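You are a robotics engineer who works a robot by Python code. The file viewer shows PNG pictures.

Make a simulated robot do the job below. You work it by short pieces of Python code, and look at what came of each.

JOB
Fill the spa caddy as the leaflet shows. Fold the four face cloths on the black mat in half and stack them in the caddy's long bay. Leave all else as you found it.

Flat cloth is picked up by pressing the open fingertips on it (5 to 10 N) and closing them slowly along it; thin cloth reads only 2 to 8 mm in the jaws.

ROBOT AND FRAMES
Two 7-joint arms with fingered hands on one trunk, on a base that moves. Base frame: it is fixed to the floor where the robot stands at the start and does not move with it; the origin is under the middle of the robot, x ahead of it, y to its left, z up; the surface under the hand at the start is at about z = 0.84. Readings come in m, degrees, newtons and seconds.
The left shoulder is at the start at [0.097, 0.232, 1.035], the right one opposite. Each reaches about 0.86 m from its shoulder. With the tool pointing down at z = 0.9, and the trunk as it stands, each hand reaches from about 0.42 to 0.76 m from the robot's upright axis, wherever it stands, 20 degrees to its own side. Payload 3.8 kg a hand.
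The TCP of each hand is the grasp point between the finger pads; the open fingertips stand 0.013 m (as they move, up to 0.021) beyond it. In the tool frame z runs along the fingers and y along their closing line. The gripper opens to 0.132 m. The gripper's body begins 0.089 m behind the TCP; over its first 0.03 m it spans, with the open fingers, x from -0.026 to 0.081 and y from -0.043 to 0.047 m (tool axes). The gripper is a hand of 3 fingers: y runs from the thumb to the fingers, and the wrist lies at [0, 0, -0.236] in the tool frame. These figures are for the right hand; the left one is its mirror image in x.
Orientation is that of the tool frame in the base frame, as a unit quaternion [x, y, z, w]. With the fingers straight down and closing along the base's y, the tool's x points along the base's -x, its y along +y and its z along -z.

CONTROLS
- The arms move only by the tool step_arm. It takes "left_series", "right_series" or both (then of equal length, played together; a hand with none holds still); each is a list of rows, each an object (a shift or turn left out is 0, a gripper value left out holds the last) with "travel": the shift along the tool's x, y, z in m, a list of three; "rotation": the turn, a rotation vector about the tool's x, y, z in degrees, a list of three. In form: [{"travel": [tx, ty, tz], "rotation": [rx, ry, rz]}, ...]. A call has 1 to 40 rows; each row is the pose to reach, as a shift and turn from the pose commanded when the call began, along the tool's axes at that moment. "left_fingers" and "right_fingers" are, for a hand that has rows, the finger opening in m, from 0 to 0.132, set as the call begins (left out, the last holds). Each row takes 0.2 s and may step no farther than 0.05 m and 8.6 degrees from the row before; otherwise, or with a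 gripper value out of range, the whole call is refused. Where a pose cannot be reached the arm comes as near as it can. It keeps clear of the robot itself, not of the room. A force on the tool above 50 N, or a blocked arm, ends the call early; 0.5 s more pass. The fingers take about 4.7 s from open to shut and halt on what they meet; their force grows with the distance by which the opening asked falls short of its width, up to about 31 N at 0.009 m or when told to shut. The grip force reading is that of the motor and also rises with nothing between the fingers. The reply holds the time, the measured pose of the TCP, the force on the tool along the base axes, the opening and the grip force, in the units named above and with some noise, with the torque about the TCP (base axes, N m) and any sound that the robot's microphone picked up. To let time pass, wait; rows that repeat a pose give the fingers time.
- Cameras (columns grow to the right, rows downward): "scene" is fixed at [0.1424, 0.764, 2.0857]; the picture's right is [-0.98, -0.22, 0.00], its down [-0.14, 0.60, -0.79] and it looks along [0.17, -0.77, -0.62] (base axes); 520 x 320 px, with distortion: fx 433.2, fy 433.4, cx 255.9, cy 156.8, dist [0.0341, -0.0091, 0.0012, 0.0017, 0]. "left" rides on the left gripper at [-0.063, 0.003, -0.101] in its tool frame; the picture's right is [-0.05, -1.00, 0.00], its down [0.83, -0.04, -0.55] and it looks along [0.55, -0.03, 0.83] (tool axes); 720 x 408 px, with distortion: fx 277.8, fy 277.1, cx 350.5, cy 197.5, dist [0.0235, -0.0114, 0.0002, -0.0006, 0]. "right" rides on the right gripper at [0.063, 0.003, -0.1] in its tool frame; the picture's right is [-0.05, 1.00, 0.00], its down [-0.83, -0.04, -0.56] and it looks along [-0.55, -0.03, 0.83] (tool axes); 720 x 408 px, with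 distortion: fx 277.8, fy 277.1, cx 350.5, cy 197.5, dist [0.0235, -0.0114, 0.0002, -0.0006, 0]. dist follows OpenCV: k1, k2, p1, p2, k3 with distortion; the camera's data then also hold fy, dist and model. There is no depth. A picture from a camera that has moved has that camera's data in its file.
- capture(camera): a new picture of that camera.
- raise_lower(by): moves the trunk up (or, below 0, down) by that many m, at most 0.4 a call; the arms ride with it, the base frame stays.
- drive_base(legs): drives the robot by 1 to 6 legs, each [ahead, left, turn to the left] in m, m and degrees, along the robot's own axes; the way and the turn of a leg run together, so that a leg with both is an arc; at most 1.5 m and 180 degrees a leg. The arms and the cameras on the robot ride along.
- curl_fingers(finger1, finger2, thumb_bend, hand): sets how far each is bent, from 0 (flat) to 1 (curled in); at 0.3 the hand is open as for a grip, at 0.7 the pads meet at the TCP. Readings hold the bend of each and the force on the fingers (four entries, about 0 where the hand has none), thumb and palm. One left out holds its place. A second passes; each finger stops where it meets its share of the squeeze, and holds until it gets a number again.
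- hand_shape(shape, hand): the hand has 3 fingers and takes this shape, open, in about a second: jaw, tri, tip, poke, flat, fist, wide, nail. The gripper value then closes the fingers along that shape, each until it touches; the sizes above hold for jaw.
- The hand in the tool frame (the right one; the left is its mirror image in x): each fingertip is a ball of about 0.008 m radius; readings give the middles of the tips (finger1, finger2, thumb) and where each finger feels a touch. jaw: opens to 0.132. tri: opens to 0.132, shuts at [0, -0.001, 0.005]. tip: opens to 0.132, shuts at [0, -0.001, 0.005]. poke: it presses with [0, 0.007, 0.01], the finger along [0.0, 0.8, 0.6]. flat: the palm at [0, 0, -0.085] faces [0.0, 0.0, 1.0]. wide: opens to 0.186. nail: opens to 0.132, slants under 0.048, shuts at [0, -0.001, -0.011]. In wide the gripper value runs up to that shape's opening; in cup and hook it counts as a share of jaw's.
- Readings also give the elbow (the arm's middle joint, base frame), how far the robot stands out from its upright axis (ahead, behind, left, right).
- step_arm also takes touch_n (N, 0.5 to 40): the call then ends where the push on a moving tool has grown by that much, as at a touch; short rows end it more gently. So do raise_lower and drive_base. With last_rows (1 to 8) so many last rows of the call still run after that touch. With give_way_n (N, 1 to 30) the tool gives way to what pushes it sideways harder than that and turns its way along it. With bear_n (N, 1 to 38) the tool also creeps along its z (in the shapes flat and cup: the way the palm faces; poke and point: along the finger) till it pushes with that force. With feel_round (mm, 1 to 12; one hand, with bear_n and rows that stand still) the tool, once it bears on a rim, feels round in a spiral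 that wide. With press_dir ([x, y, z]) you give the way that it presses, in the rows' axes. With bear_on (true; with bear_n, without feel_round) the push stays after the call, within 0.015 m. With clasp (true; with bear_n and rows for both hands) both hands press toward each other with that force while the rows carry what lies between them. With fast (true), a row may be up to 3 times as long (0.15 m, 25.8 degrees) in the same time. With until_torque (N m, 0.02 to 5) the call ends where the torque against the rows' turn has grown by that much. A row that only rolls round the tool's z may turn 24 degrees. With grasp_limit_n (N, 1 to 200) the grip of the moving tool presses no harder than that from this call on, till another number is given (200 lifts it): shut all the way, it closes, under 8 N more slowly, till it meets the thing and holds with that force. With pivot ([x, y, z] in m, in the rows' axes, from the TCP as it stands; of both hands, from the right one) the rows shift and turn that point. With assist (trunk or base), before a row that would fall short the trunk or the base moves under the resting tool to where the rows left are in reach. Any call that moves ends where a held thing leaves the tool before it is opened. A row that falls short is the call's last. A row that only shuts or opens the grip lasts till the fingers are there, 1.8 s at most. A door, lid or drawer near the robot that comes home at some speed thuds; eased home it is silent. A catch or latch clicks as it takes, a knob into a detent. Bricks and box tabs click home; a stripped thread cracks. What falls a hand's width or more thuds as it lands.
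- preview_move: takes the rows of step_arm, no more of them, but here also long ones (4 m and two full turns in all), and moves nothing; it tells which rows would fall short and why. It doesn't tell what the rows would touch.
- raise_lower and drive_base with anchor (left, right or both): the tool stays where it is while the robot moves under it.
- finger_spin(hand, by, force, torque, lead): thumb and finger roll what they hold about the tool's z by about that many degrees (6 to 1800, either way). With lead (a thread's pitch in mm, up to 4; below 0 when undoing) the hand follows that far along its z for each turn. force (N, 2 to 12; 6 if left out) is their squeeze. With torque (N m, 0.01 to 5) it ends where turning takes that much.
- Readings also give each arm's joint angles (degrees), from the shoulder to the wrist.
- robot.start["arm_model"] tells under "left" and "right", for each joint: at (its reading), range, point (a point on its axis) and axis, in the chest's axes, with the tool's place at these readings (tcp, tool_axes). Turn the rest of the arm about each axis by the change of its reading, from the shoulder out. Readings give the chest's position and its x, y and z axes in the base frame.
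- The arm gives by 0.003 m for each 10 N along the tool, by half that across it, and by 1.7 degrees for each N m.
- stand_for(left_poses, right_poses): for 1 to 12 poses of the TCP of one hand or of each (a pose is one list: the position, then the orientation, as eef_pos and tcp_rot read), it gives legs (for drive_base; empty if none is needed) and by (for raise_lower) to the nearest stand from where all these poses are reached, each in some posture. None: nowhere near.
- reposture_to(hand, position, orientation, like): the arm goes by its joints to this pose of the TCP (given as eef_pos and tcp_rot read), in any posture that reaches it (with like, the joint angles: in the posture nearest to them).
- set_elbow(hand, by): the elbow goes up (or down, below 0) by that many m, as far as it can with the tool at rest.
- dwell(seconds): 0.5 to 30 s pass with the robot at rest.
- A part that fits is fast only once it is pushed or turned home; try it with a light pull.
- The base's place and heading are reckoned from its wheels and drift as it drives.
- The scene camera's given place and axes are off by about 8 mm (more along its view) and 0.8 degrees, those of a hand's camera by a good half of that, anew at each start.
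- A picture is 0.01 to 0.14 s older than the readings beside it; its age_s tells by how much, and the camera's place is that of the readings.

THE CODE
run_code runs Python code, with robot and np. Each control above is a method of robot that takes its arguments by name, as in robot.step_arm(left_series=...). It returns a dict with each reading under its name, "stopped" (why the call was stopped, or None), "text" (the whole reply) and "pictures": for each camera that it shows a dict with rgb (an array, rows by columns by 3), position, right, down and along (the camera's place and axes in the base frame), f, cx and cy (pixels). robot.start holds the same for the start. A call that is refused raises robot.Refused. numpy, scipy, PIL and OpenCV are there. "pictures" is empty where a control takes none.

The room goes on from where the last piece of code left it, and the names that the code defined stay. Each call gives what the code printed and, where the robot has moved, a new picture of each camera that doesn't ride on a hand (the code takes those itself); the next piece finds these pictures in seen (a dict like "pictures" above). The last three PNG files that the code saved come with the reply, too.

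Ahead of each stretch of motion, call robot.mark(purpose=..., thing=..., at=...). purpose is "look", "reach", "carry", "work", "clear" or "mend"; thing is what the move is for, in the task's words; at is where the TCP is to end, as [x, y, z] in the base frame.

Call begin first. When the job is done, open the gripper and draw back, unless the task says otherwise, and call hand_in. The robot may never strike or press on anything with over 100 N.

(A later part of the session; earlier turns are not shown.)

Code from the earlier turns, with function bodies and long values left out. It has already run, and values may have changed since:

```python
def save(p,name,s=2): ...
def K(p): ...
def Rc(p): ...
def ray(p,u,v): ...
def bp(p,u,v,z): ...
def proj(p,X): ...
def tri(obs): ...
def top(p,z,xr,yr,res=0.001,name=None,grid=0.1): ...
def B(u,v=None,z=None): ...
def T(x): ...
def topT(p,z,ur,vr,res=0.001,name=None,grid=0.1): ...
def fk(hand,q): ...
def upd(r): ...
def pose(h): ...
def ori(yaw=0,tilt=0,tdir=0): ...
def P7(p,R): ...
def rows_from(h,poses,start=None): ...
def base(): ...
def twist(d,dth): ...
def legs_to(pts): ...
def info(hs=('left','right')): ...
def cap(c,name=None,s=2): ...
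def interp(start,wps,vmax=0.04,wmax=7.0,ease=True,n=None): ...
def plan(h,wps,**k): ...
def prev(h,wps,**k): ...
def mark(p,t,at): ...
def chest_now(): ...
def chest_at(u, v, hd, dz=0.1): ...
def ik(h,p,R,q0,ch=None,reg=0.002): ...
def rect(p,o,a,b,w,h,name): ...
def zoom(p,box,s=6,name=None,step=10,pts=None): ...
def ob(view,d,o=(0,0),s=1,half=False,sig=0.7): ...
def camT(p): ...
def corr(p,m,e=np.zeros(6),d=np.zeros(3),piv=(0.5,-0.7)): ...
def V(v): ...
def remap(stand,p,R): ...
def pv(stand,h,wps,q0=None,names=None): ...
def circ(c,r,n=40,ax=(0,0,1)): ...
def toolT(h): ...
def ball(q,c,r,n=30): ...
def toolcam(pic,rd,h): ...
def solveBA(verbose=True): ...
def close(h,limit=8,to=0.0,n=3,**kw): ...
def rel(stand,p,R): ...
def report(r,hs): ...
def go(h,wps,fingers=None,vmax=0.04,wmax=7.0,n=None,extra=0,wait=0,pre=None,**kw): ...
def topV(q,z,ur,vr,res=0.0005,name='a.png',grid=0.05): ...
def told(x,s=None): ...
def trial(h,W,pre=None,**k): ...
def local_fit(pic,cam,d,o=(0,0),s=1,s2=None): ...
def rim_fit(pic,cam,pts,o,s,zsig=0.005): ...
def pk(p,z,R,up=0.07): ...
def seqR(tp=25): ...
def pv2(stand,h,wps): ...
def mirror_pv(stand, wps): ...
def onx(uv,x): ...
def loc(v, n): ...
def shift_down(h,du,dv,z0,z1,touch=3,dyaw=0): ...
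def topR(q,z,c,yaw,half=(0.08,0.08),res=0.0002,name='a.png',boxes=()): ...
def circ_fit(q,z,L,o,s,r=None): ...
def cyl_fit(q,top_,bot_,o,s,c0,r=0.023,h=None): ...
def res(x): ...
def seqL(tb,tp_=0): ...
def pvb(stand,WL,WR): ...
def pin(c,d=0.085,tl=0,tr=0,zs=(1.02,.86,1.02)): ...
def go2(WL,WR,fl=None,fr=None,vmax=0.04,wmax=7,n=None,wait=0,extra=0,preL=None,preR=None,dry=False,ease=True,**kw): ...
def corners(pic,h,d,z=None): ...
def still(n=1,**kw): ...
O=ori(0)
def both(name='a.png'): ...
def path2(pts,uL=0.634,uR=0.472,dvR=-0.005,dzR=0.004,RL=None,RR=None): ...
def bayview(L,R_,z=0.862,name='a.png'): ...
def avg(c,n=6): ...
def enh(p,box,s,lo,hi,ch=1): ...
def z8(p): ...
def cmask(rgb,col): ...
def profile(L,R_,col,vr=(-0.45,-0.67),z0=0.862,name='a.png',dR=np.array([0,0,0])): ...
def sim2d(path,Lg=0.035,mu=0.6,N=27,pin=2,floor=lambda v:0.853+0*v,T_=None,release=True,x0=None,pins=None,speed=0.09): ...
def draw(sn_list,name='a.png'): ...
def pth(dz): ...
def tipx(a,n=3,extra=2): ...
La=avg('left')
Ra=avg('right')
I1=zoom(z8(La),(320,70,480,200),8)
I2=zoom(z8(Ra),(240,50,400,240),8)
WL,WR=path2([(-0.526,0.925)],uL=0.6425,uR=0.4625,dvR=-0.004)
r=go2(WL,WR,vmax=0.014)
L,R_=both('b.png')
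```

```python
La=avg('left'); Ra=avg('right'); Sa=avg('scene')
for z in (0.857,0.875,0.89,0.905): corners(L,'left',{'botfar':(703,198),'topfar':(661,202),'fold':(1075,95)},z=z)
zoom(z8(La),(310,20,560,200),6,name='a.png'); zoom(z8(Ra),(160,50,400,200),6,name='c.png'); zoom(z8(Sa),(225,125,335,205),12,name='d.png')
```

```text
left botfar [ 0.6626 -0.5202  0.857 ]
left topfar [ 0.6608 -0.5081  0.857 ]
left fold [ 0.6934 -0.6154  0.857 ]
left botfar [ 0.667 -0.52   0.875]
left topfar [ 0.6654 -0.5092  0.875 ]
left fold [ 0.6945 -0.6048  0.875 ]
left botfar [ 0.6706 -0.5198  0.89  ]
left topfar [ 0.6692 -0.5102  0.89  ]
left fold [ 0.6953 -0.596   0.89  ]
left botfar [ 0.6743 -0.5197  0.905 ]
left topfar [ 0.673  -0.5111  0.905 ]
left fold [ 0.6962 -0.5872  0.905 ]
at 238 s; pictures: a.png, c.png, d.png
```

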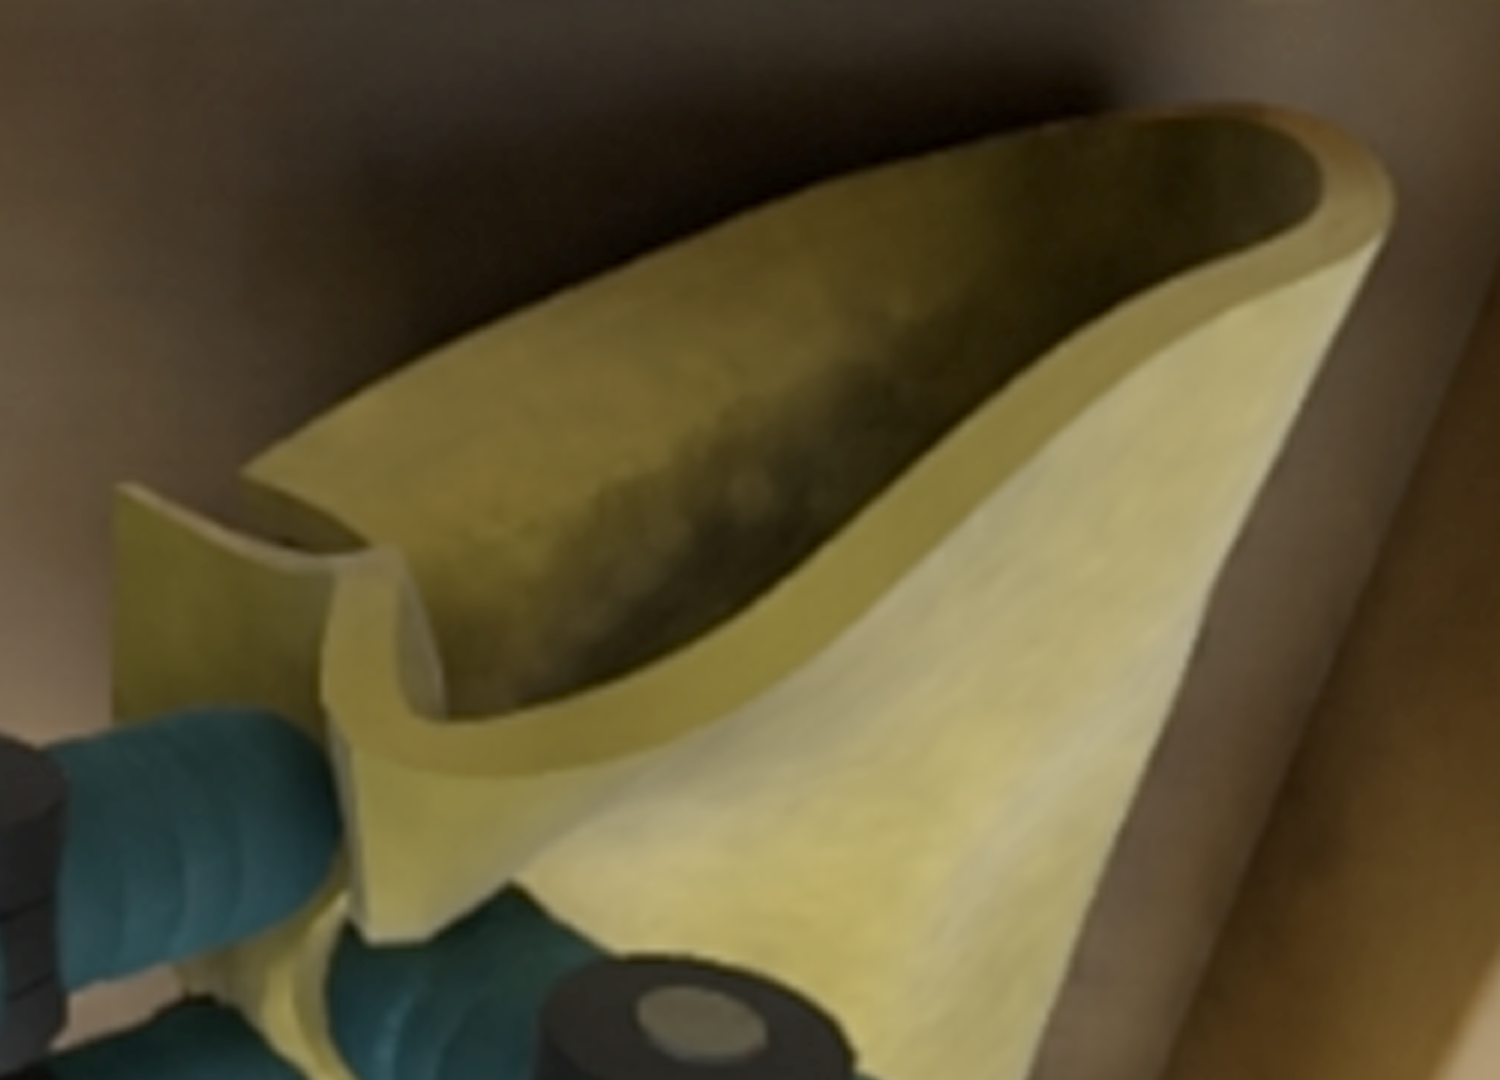

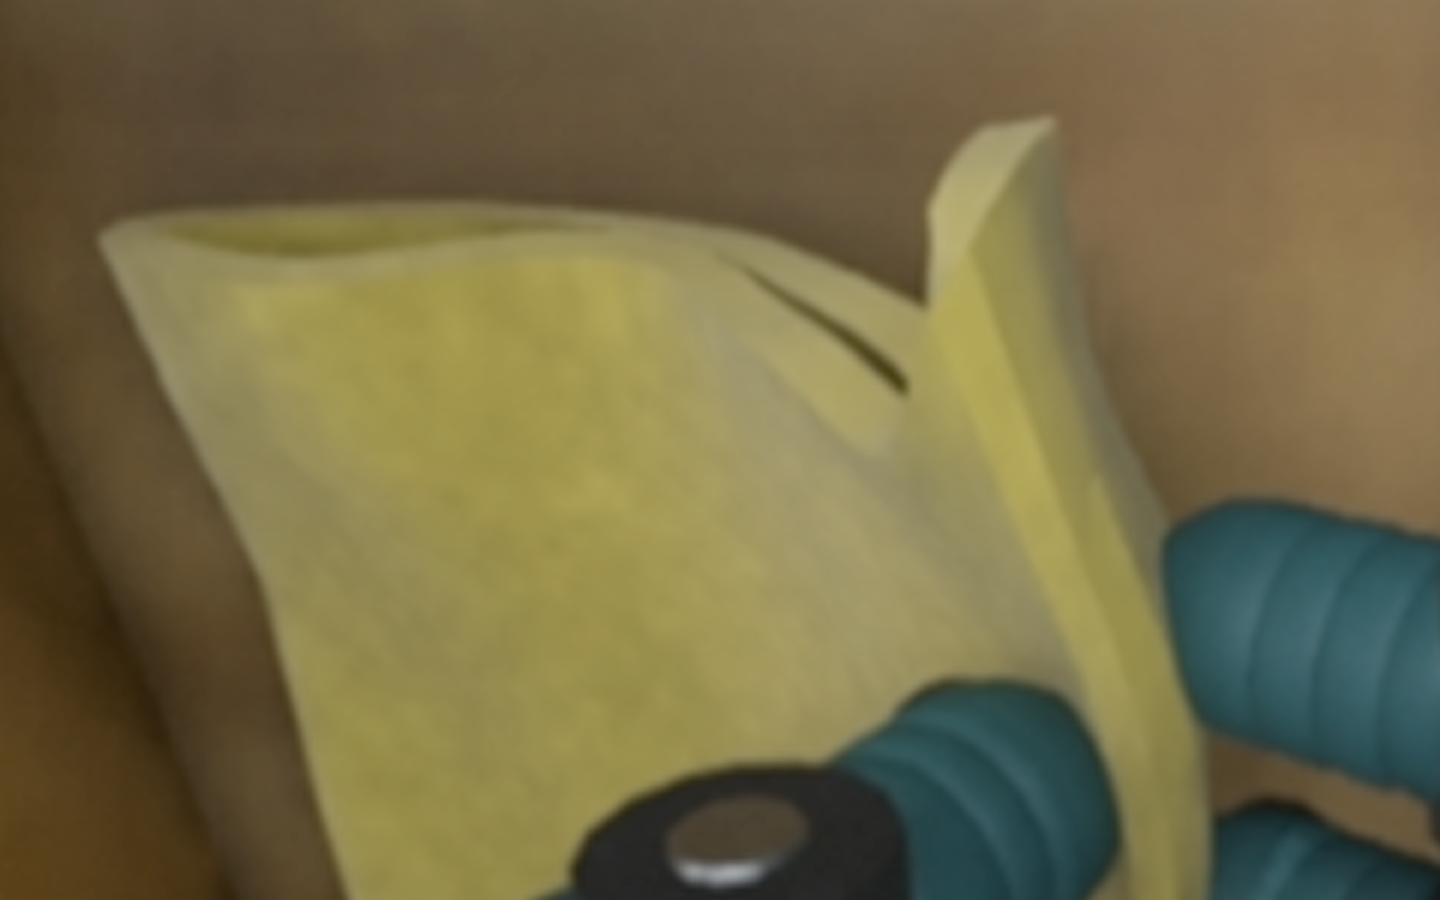

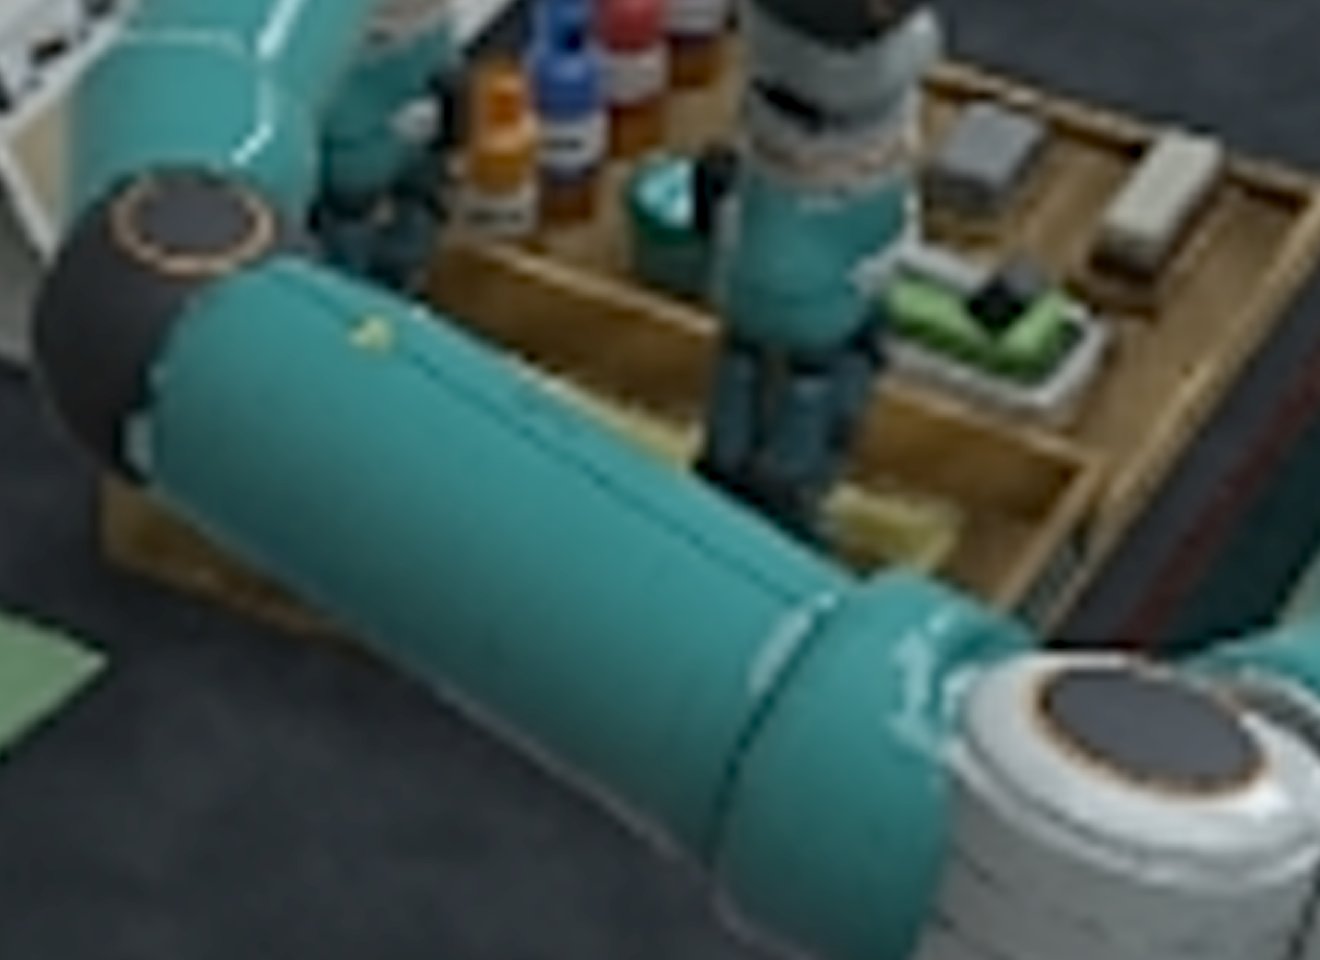

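```python
mark('mend','yellow face cloth',(0.638,-0.55,0.885))
WL=[((0.639,-0.558,0.915),O),((0.638,-0.551,0.886),O)]
WR=[((0.4625,-0.525,0.908),O),((0.4615,-0.512,0.882),O)]
r=go2(WL,WR,vmax=0.01)
L,R_=both('b.png'); bayview(L,R_)
```

```text
t 239.8 baseT [ 0.0751 -0.3887] -19.8 stopped None
left T [ 0.6375 -0.5508  0.8859] z [ 0.  0. -1.] y [0. 1. 0.] gap 0.0084 gf 25.5 F [-1.0, 0.5, 0.6] q [107.3, 33.7, -76.1, 66.5, -88.6, 87.7, -14.6]
right T [ 0.4615 -0.5116  0.8814] z [-0.  0. -1.] y [0.01 1.   0.  ] gap 0.0105 gf 25.1 F [0.5, -0.2, 0.4] q [104.7, 36.2, -74.1, 106.4, 88.6, -88.8, -17.0]
at 240 s; pictures: scene, b.png, a.png
```

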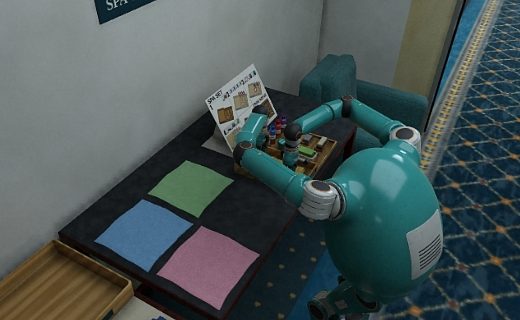

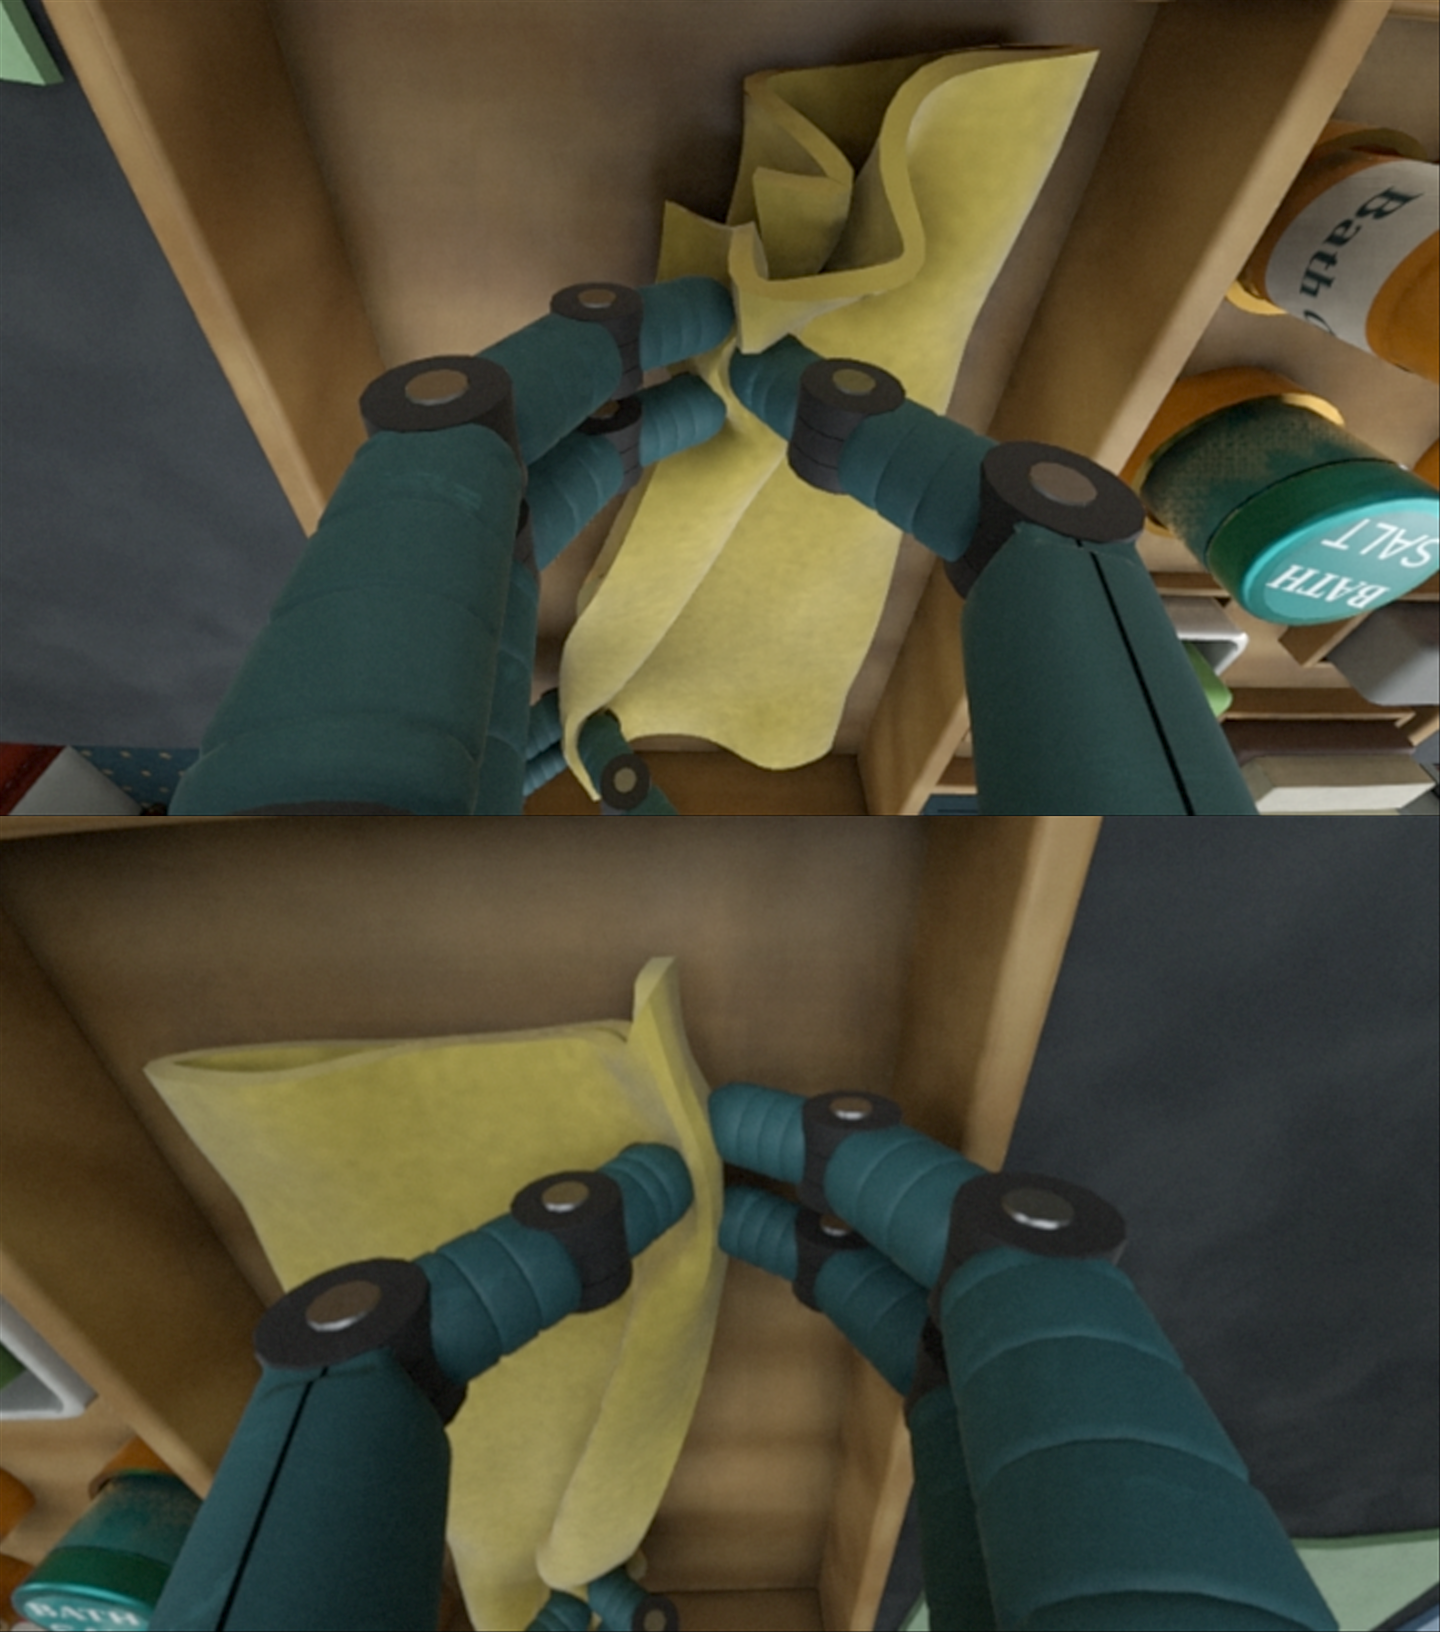

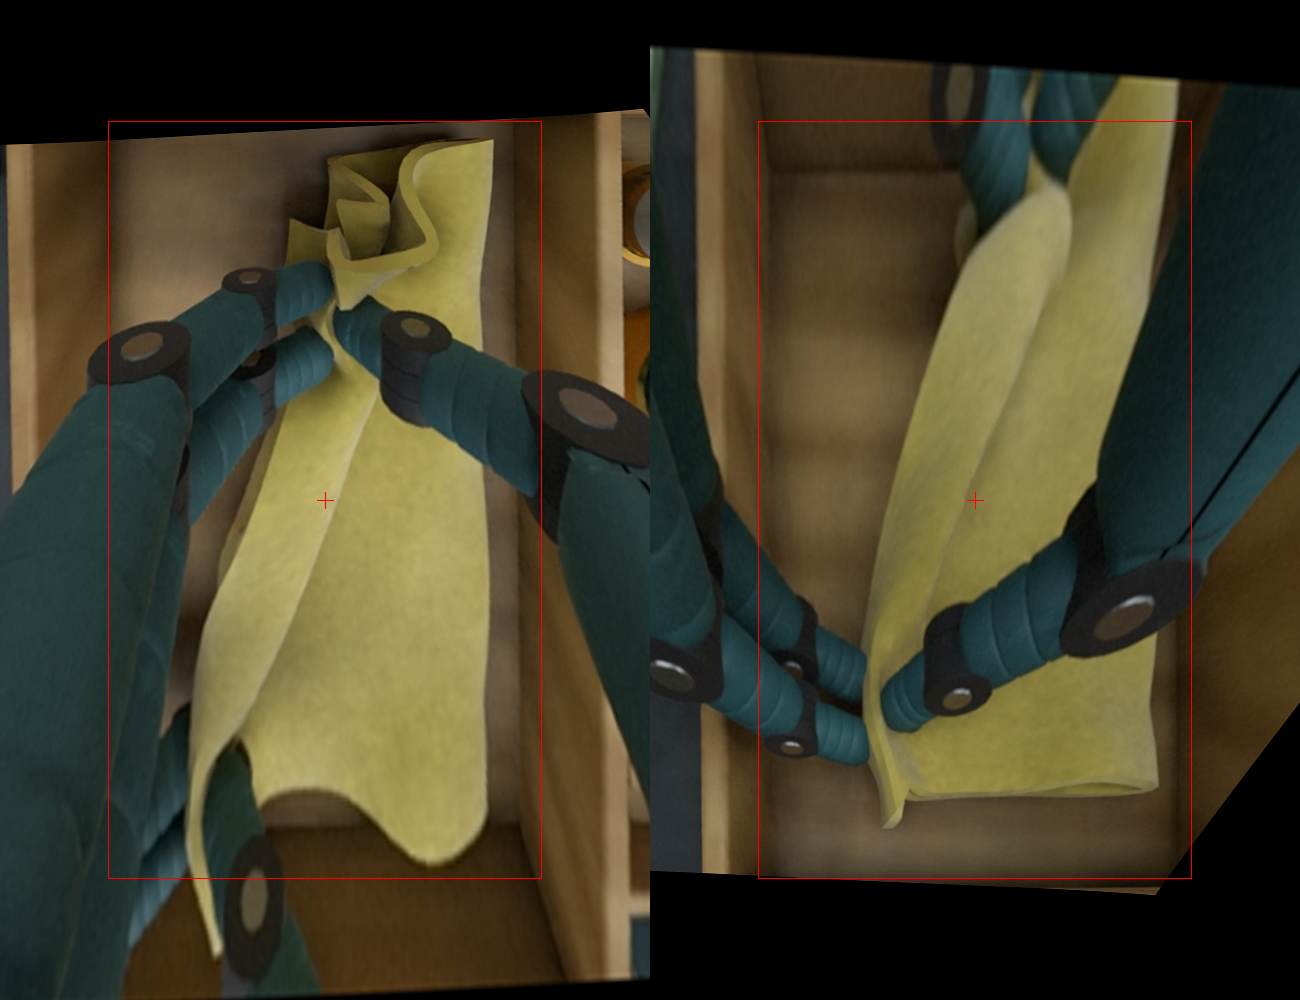

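```python
mark('mend','yellow face cloth',(0.642,-0.512,0.882))
WL=[((0.641,-0.53,0.895),O),((0.642,-0.512,0.882),O)]
WR=[((0.4615,-0.510,0.884),O),((0.4615,-0.508,0.880),O)]
r=go2(WL,WR,vmax=0.01)
L,R_=both('b.png'); bayview(L,R_)
La=avg('left'); zoom(z8(La),(310,20,640,200),4,name='c.png')
```

```text
t 241.8 baseT [ 0.0751 -0.3887] -19.8 stopped None
left T [ 0.6427 -0.5124  0.8813] z [ 0.  0. -1.] y [-0.  1.  0.] gap 0.0084 gf 25.0 F [-0.3, -0.1, -0.6] q [105.1, 40.5, -75.9, 74.2, -88.8, 87.0, -13.5]
right T [ 0.4616 -0.5081  0.8801] z [ 0.    0.01 -1.  ] y [-0.    1.    0.01] gap 0.0105 gf 25.1 F [-0.3, 0.6, 0.0] q [104.6, 35.9, -74.1, 106.6, 88.1, -88.5, -17.1]
at 242 s; pictures: scene, b.png, a.png, c.png
```

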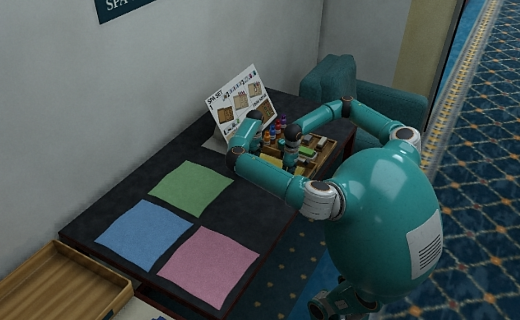

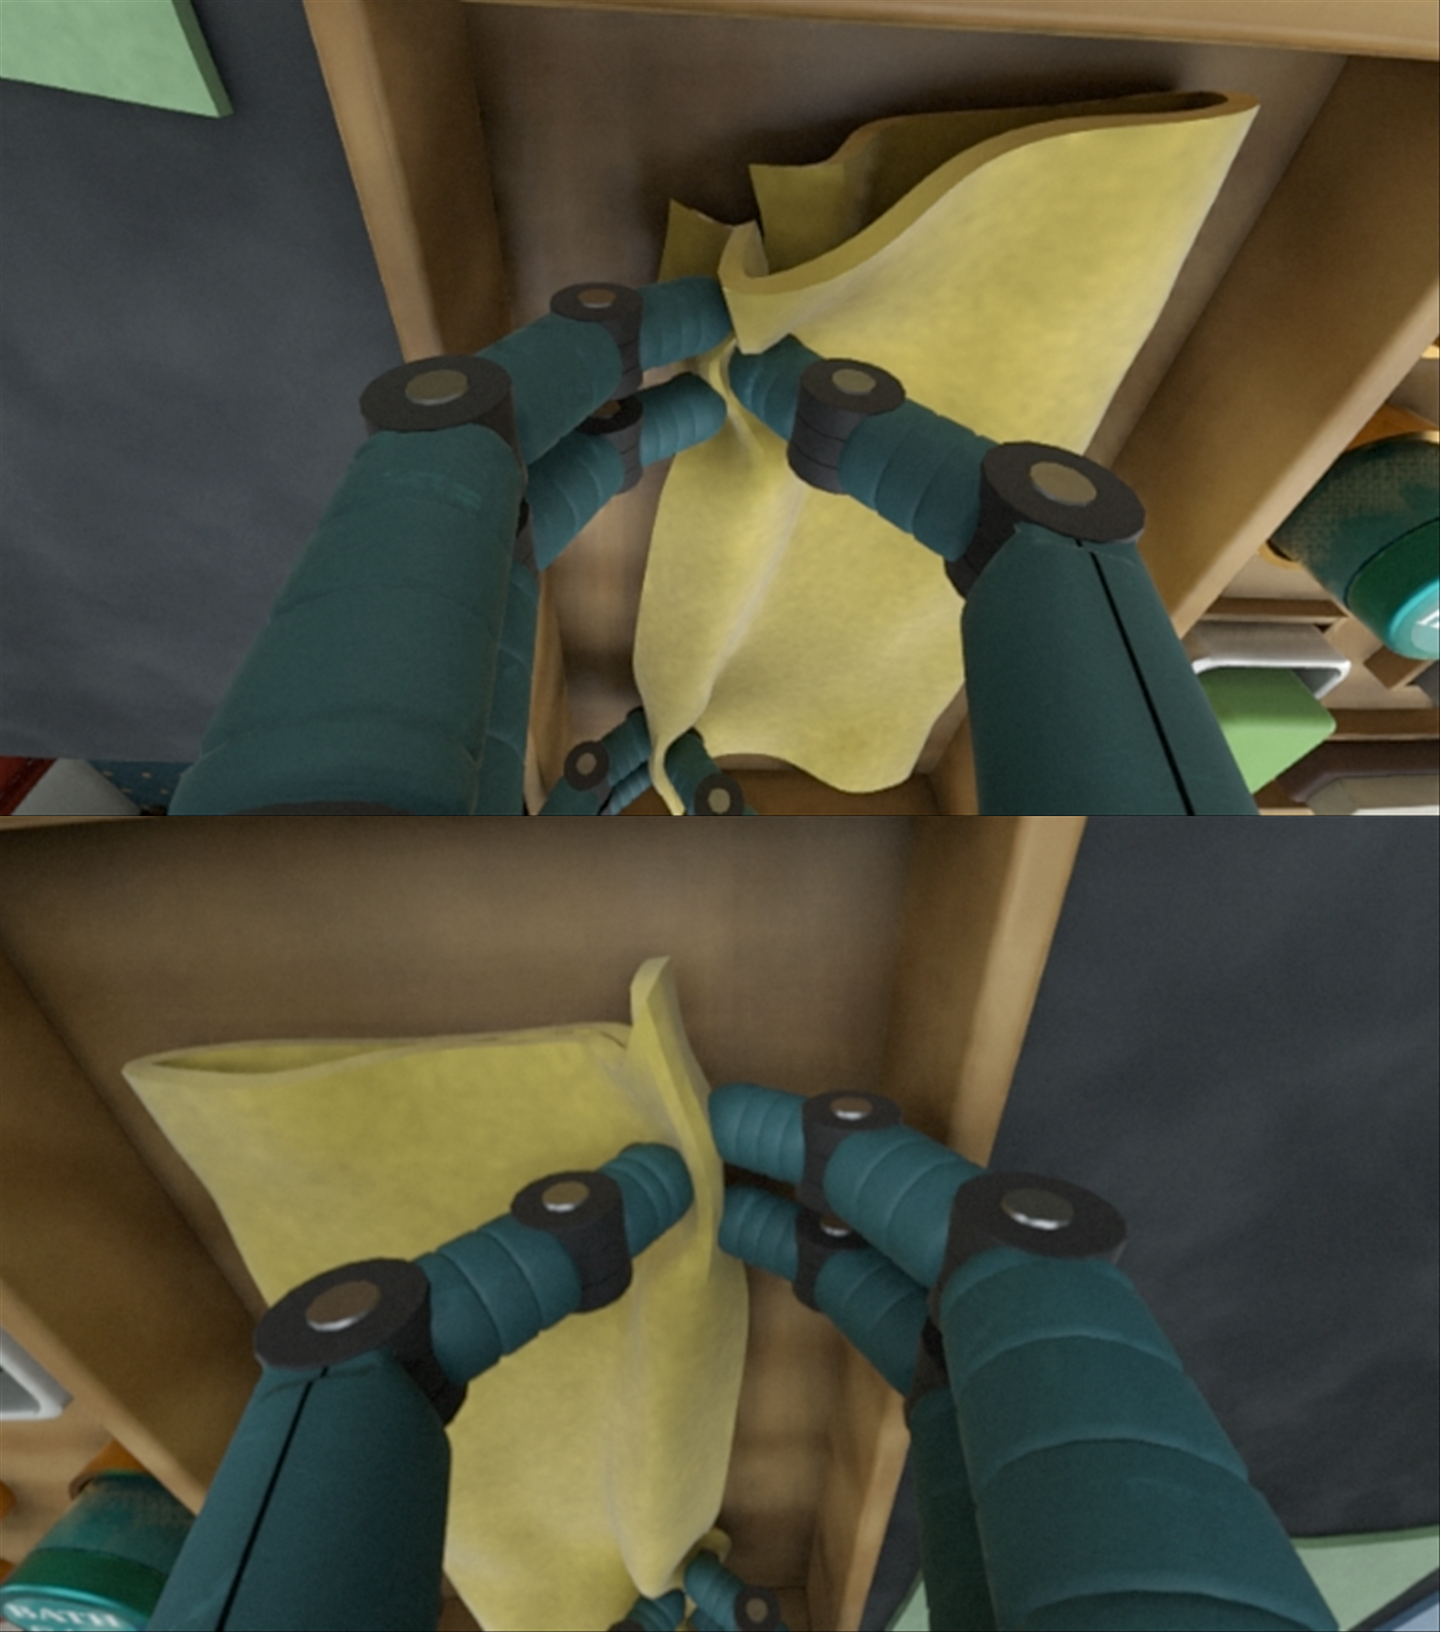

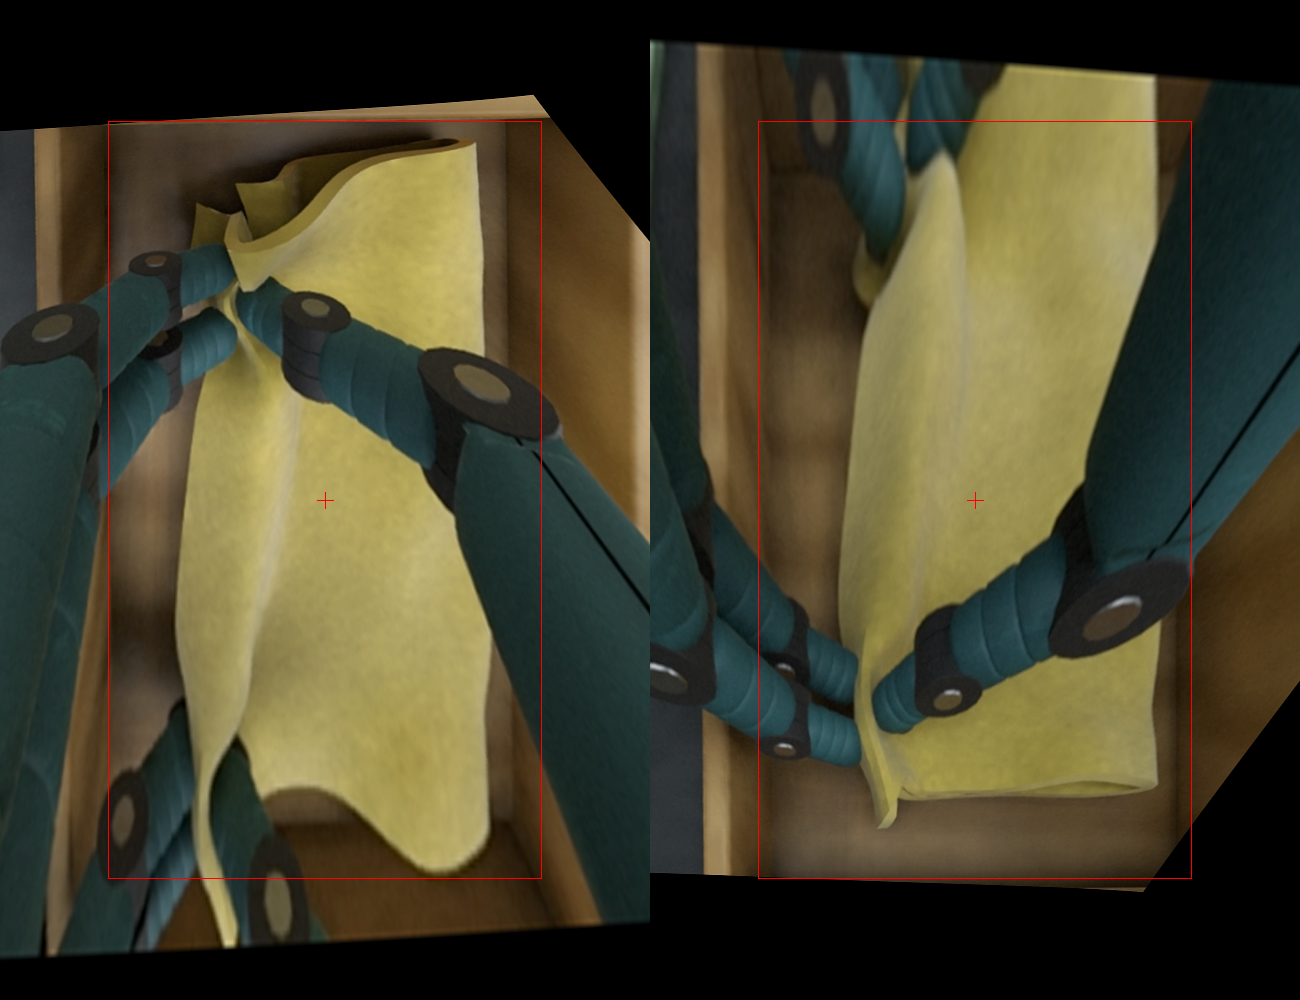

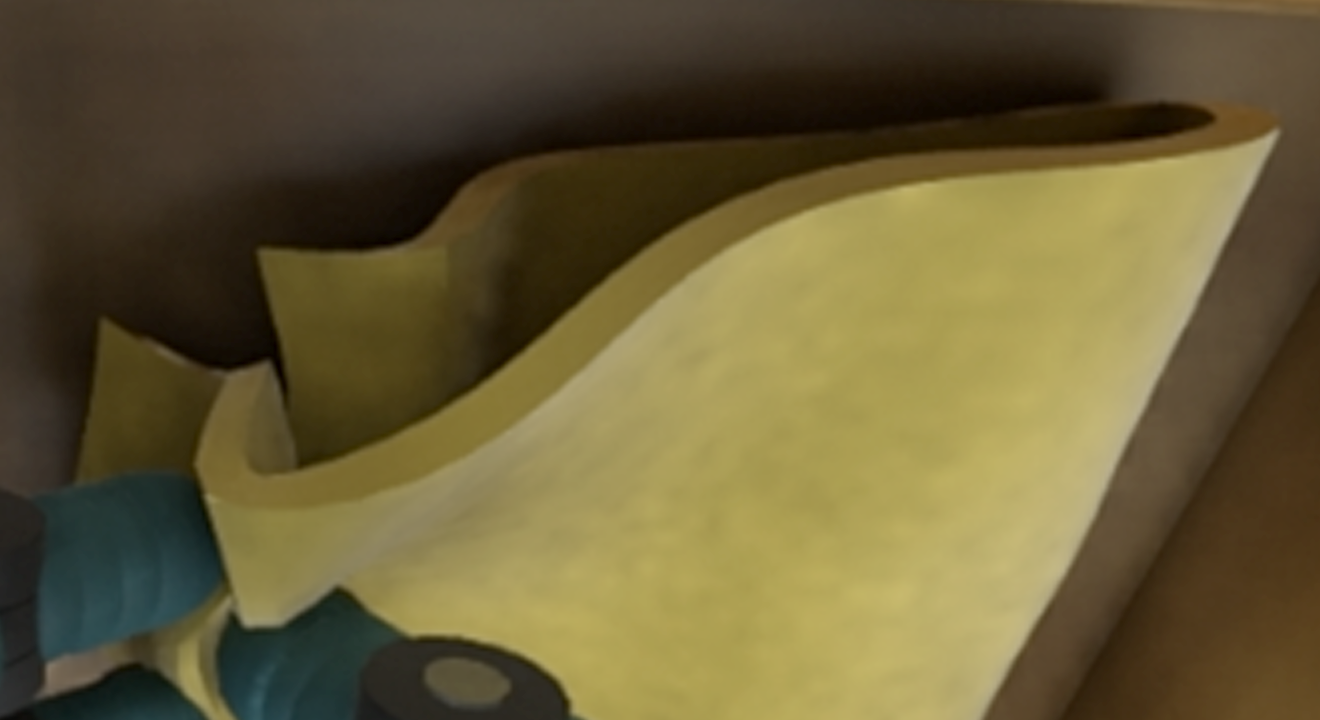

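```python
mark('clear','yellow face cloth',(0.638,-0.53,0.995))
r=go2([((0.642,-0.522,0.882),O)],[((0.4615,-0.518,0.883),O)],fl=0.03,fr=0.03,n=4,ease=False)
WL,WR=path2([(-0.524,0.92),(-0.53,0.995)])
r=go2(WL,WR,vmax=0.02)
La=avg('left'); Ra=avg('right'); L,R_=both('b.png'); bayview(L,R_); out=profile(La,Ra,'yellow',name='c.png')
```

```text
t 243.1 baseT [ 0.0751 -0.3887] -19.8 stopped None
left T [ 0.6418 -0.5219  0.882 ] z [-0.  0. -1.] y [0. 1. 0.] gap 0.0307 gf 0.1 F [-0.2, -0.2, -0.4] q [105.6, 38.7, -75.9, 72.2, -88.8, 87.3, -14.2]
right T [ 0.4617 -0.5176  0.8834] z [ 0.   -0.01 -1.  ] y [-0.    1.   -0.01] gap 0.0307 gf 0.0 F [0.1, 0.6, -0.1] q [104.8, 37.1, -74.0, 107.0, 88.6, -89.2, -17.8]
t 245.1 baseT [ 0.0751 -0.3887] -19.8 stopped None
left T [ 0.6336 -0.5304  0.9952] z [ 0. -0. -1.] y [-0.  1. -0.] gap 0.0307 gf 0.1 F [-0.4, -0.2, -0.9] q [115.5, 39.5, -71.7, 69.9, -82.8, 97.5, -13.7]
right T [ 0.4722 -0.5355  0.9988] z [ 0.  0. -1.] y [0. 1. 0.] gap 0.0307 gf 0.1 F [-0.3, 0.5, 0.0] q [114.5, 41.5, -66.1, 102.8, 101.0, -97.8, -22.0]
at 245 s; pictures: scene, b.png, a.png, c.png
```

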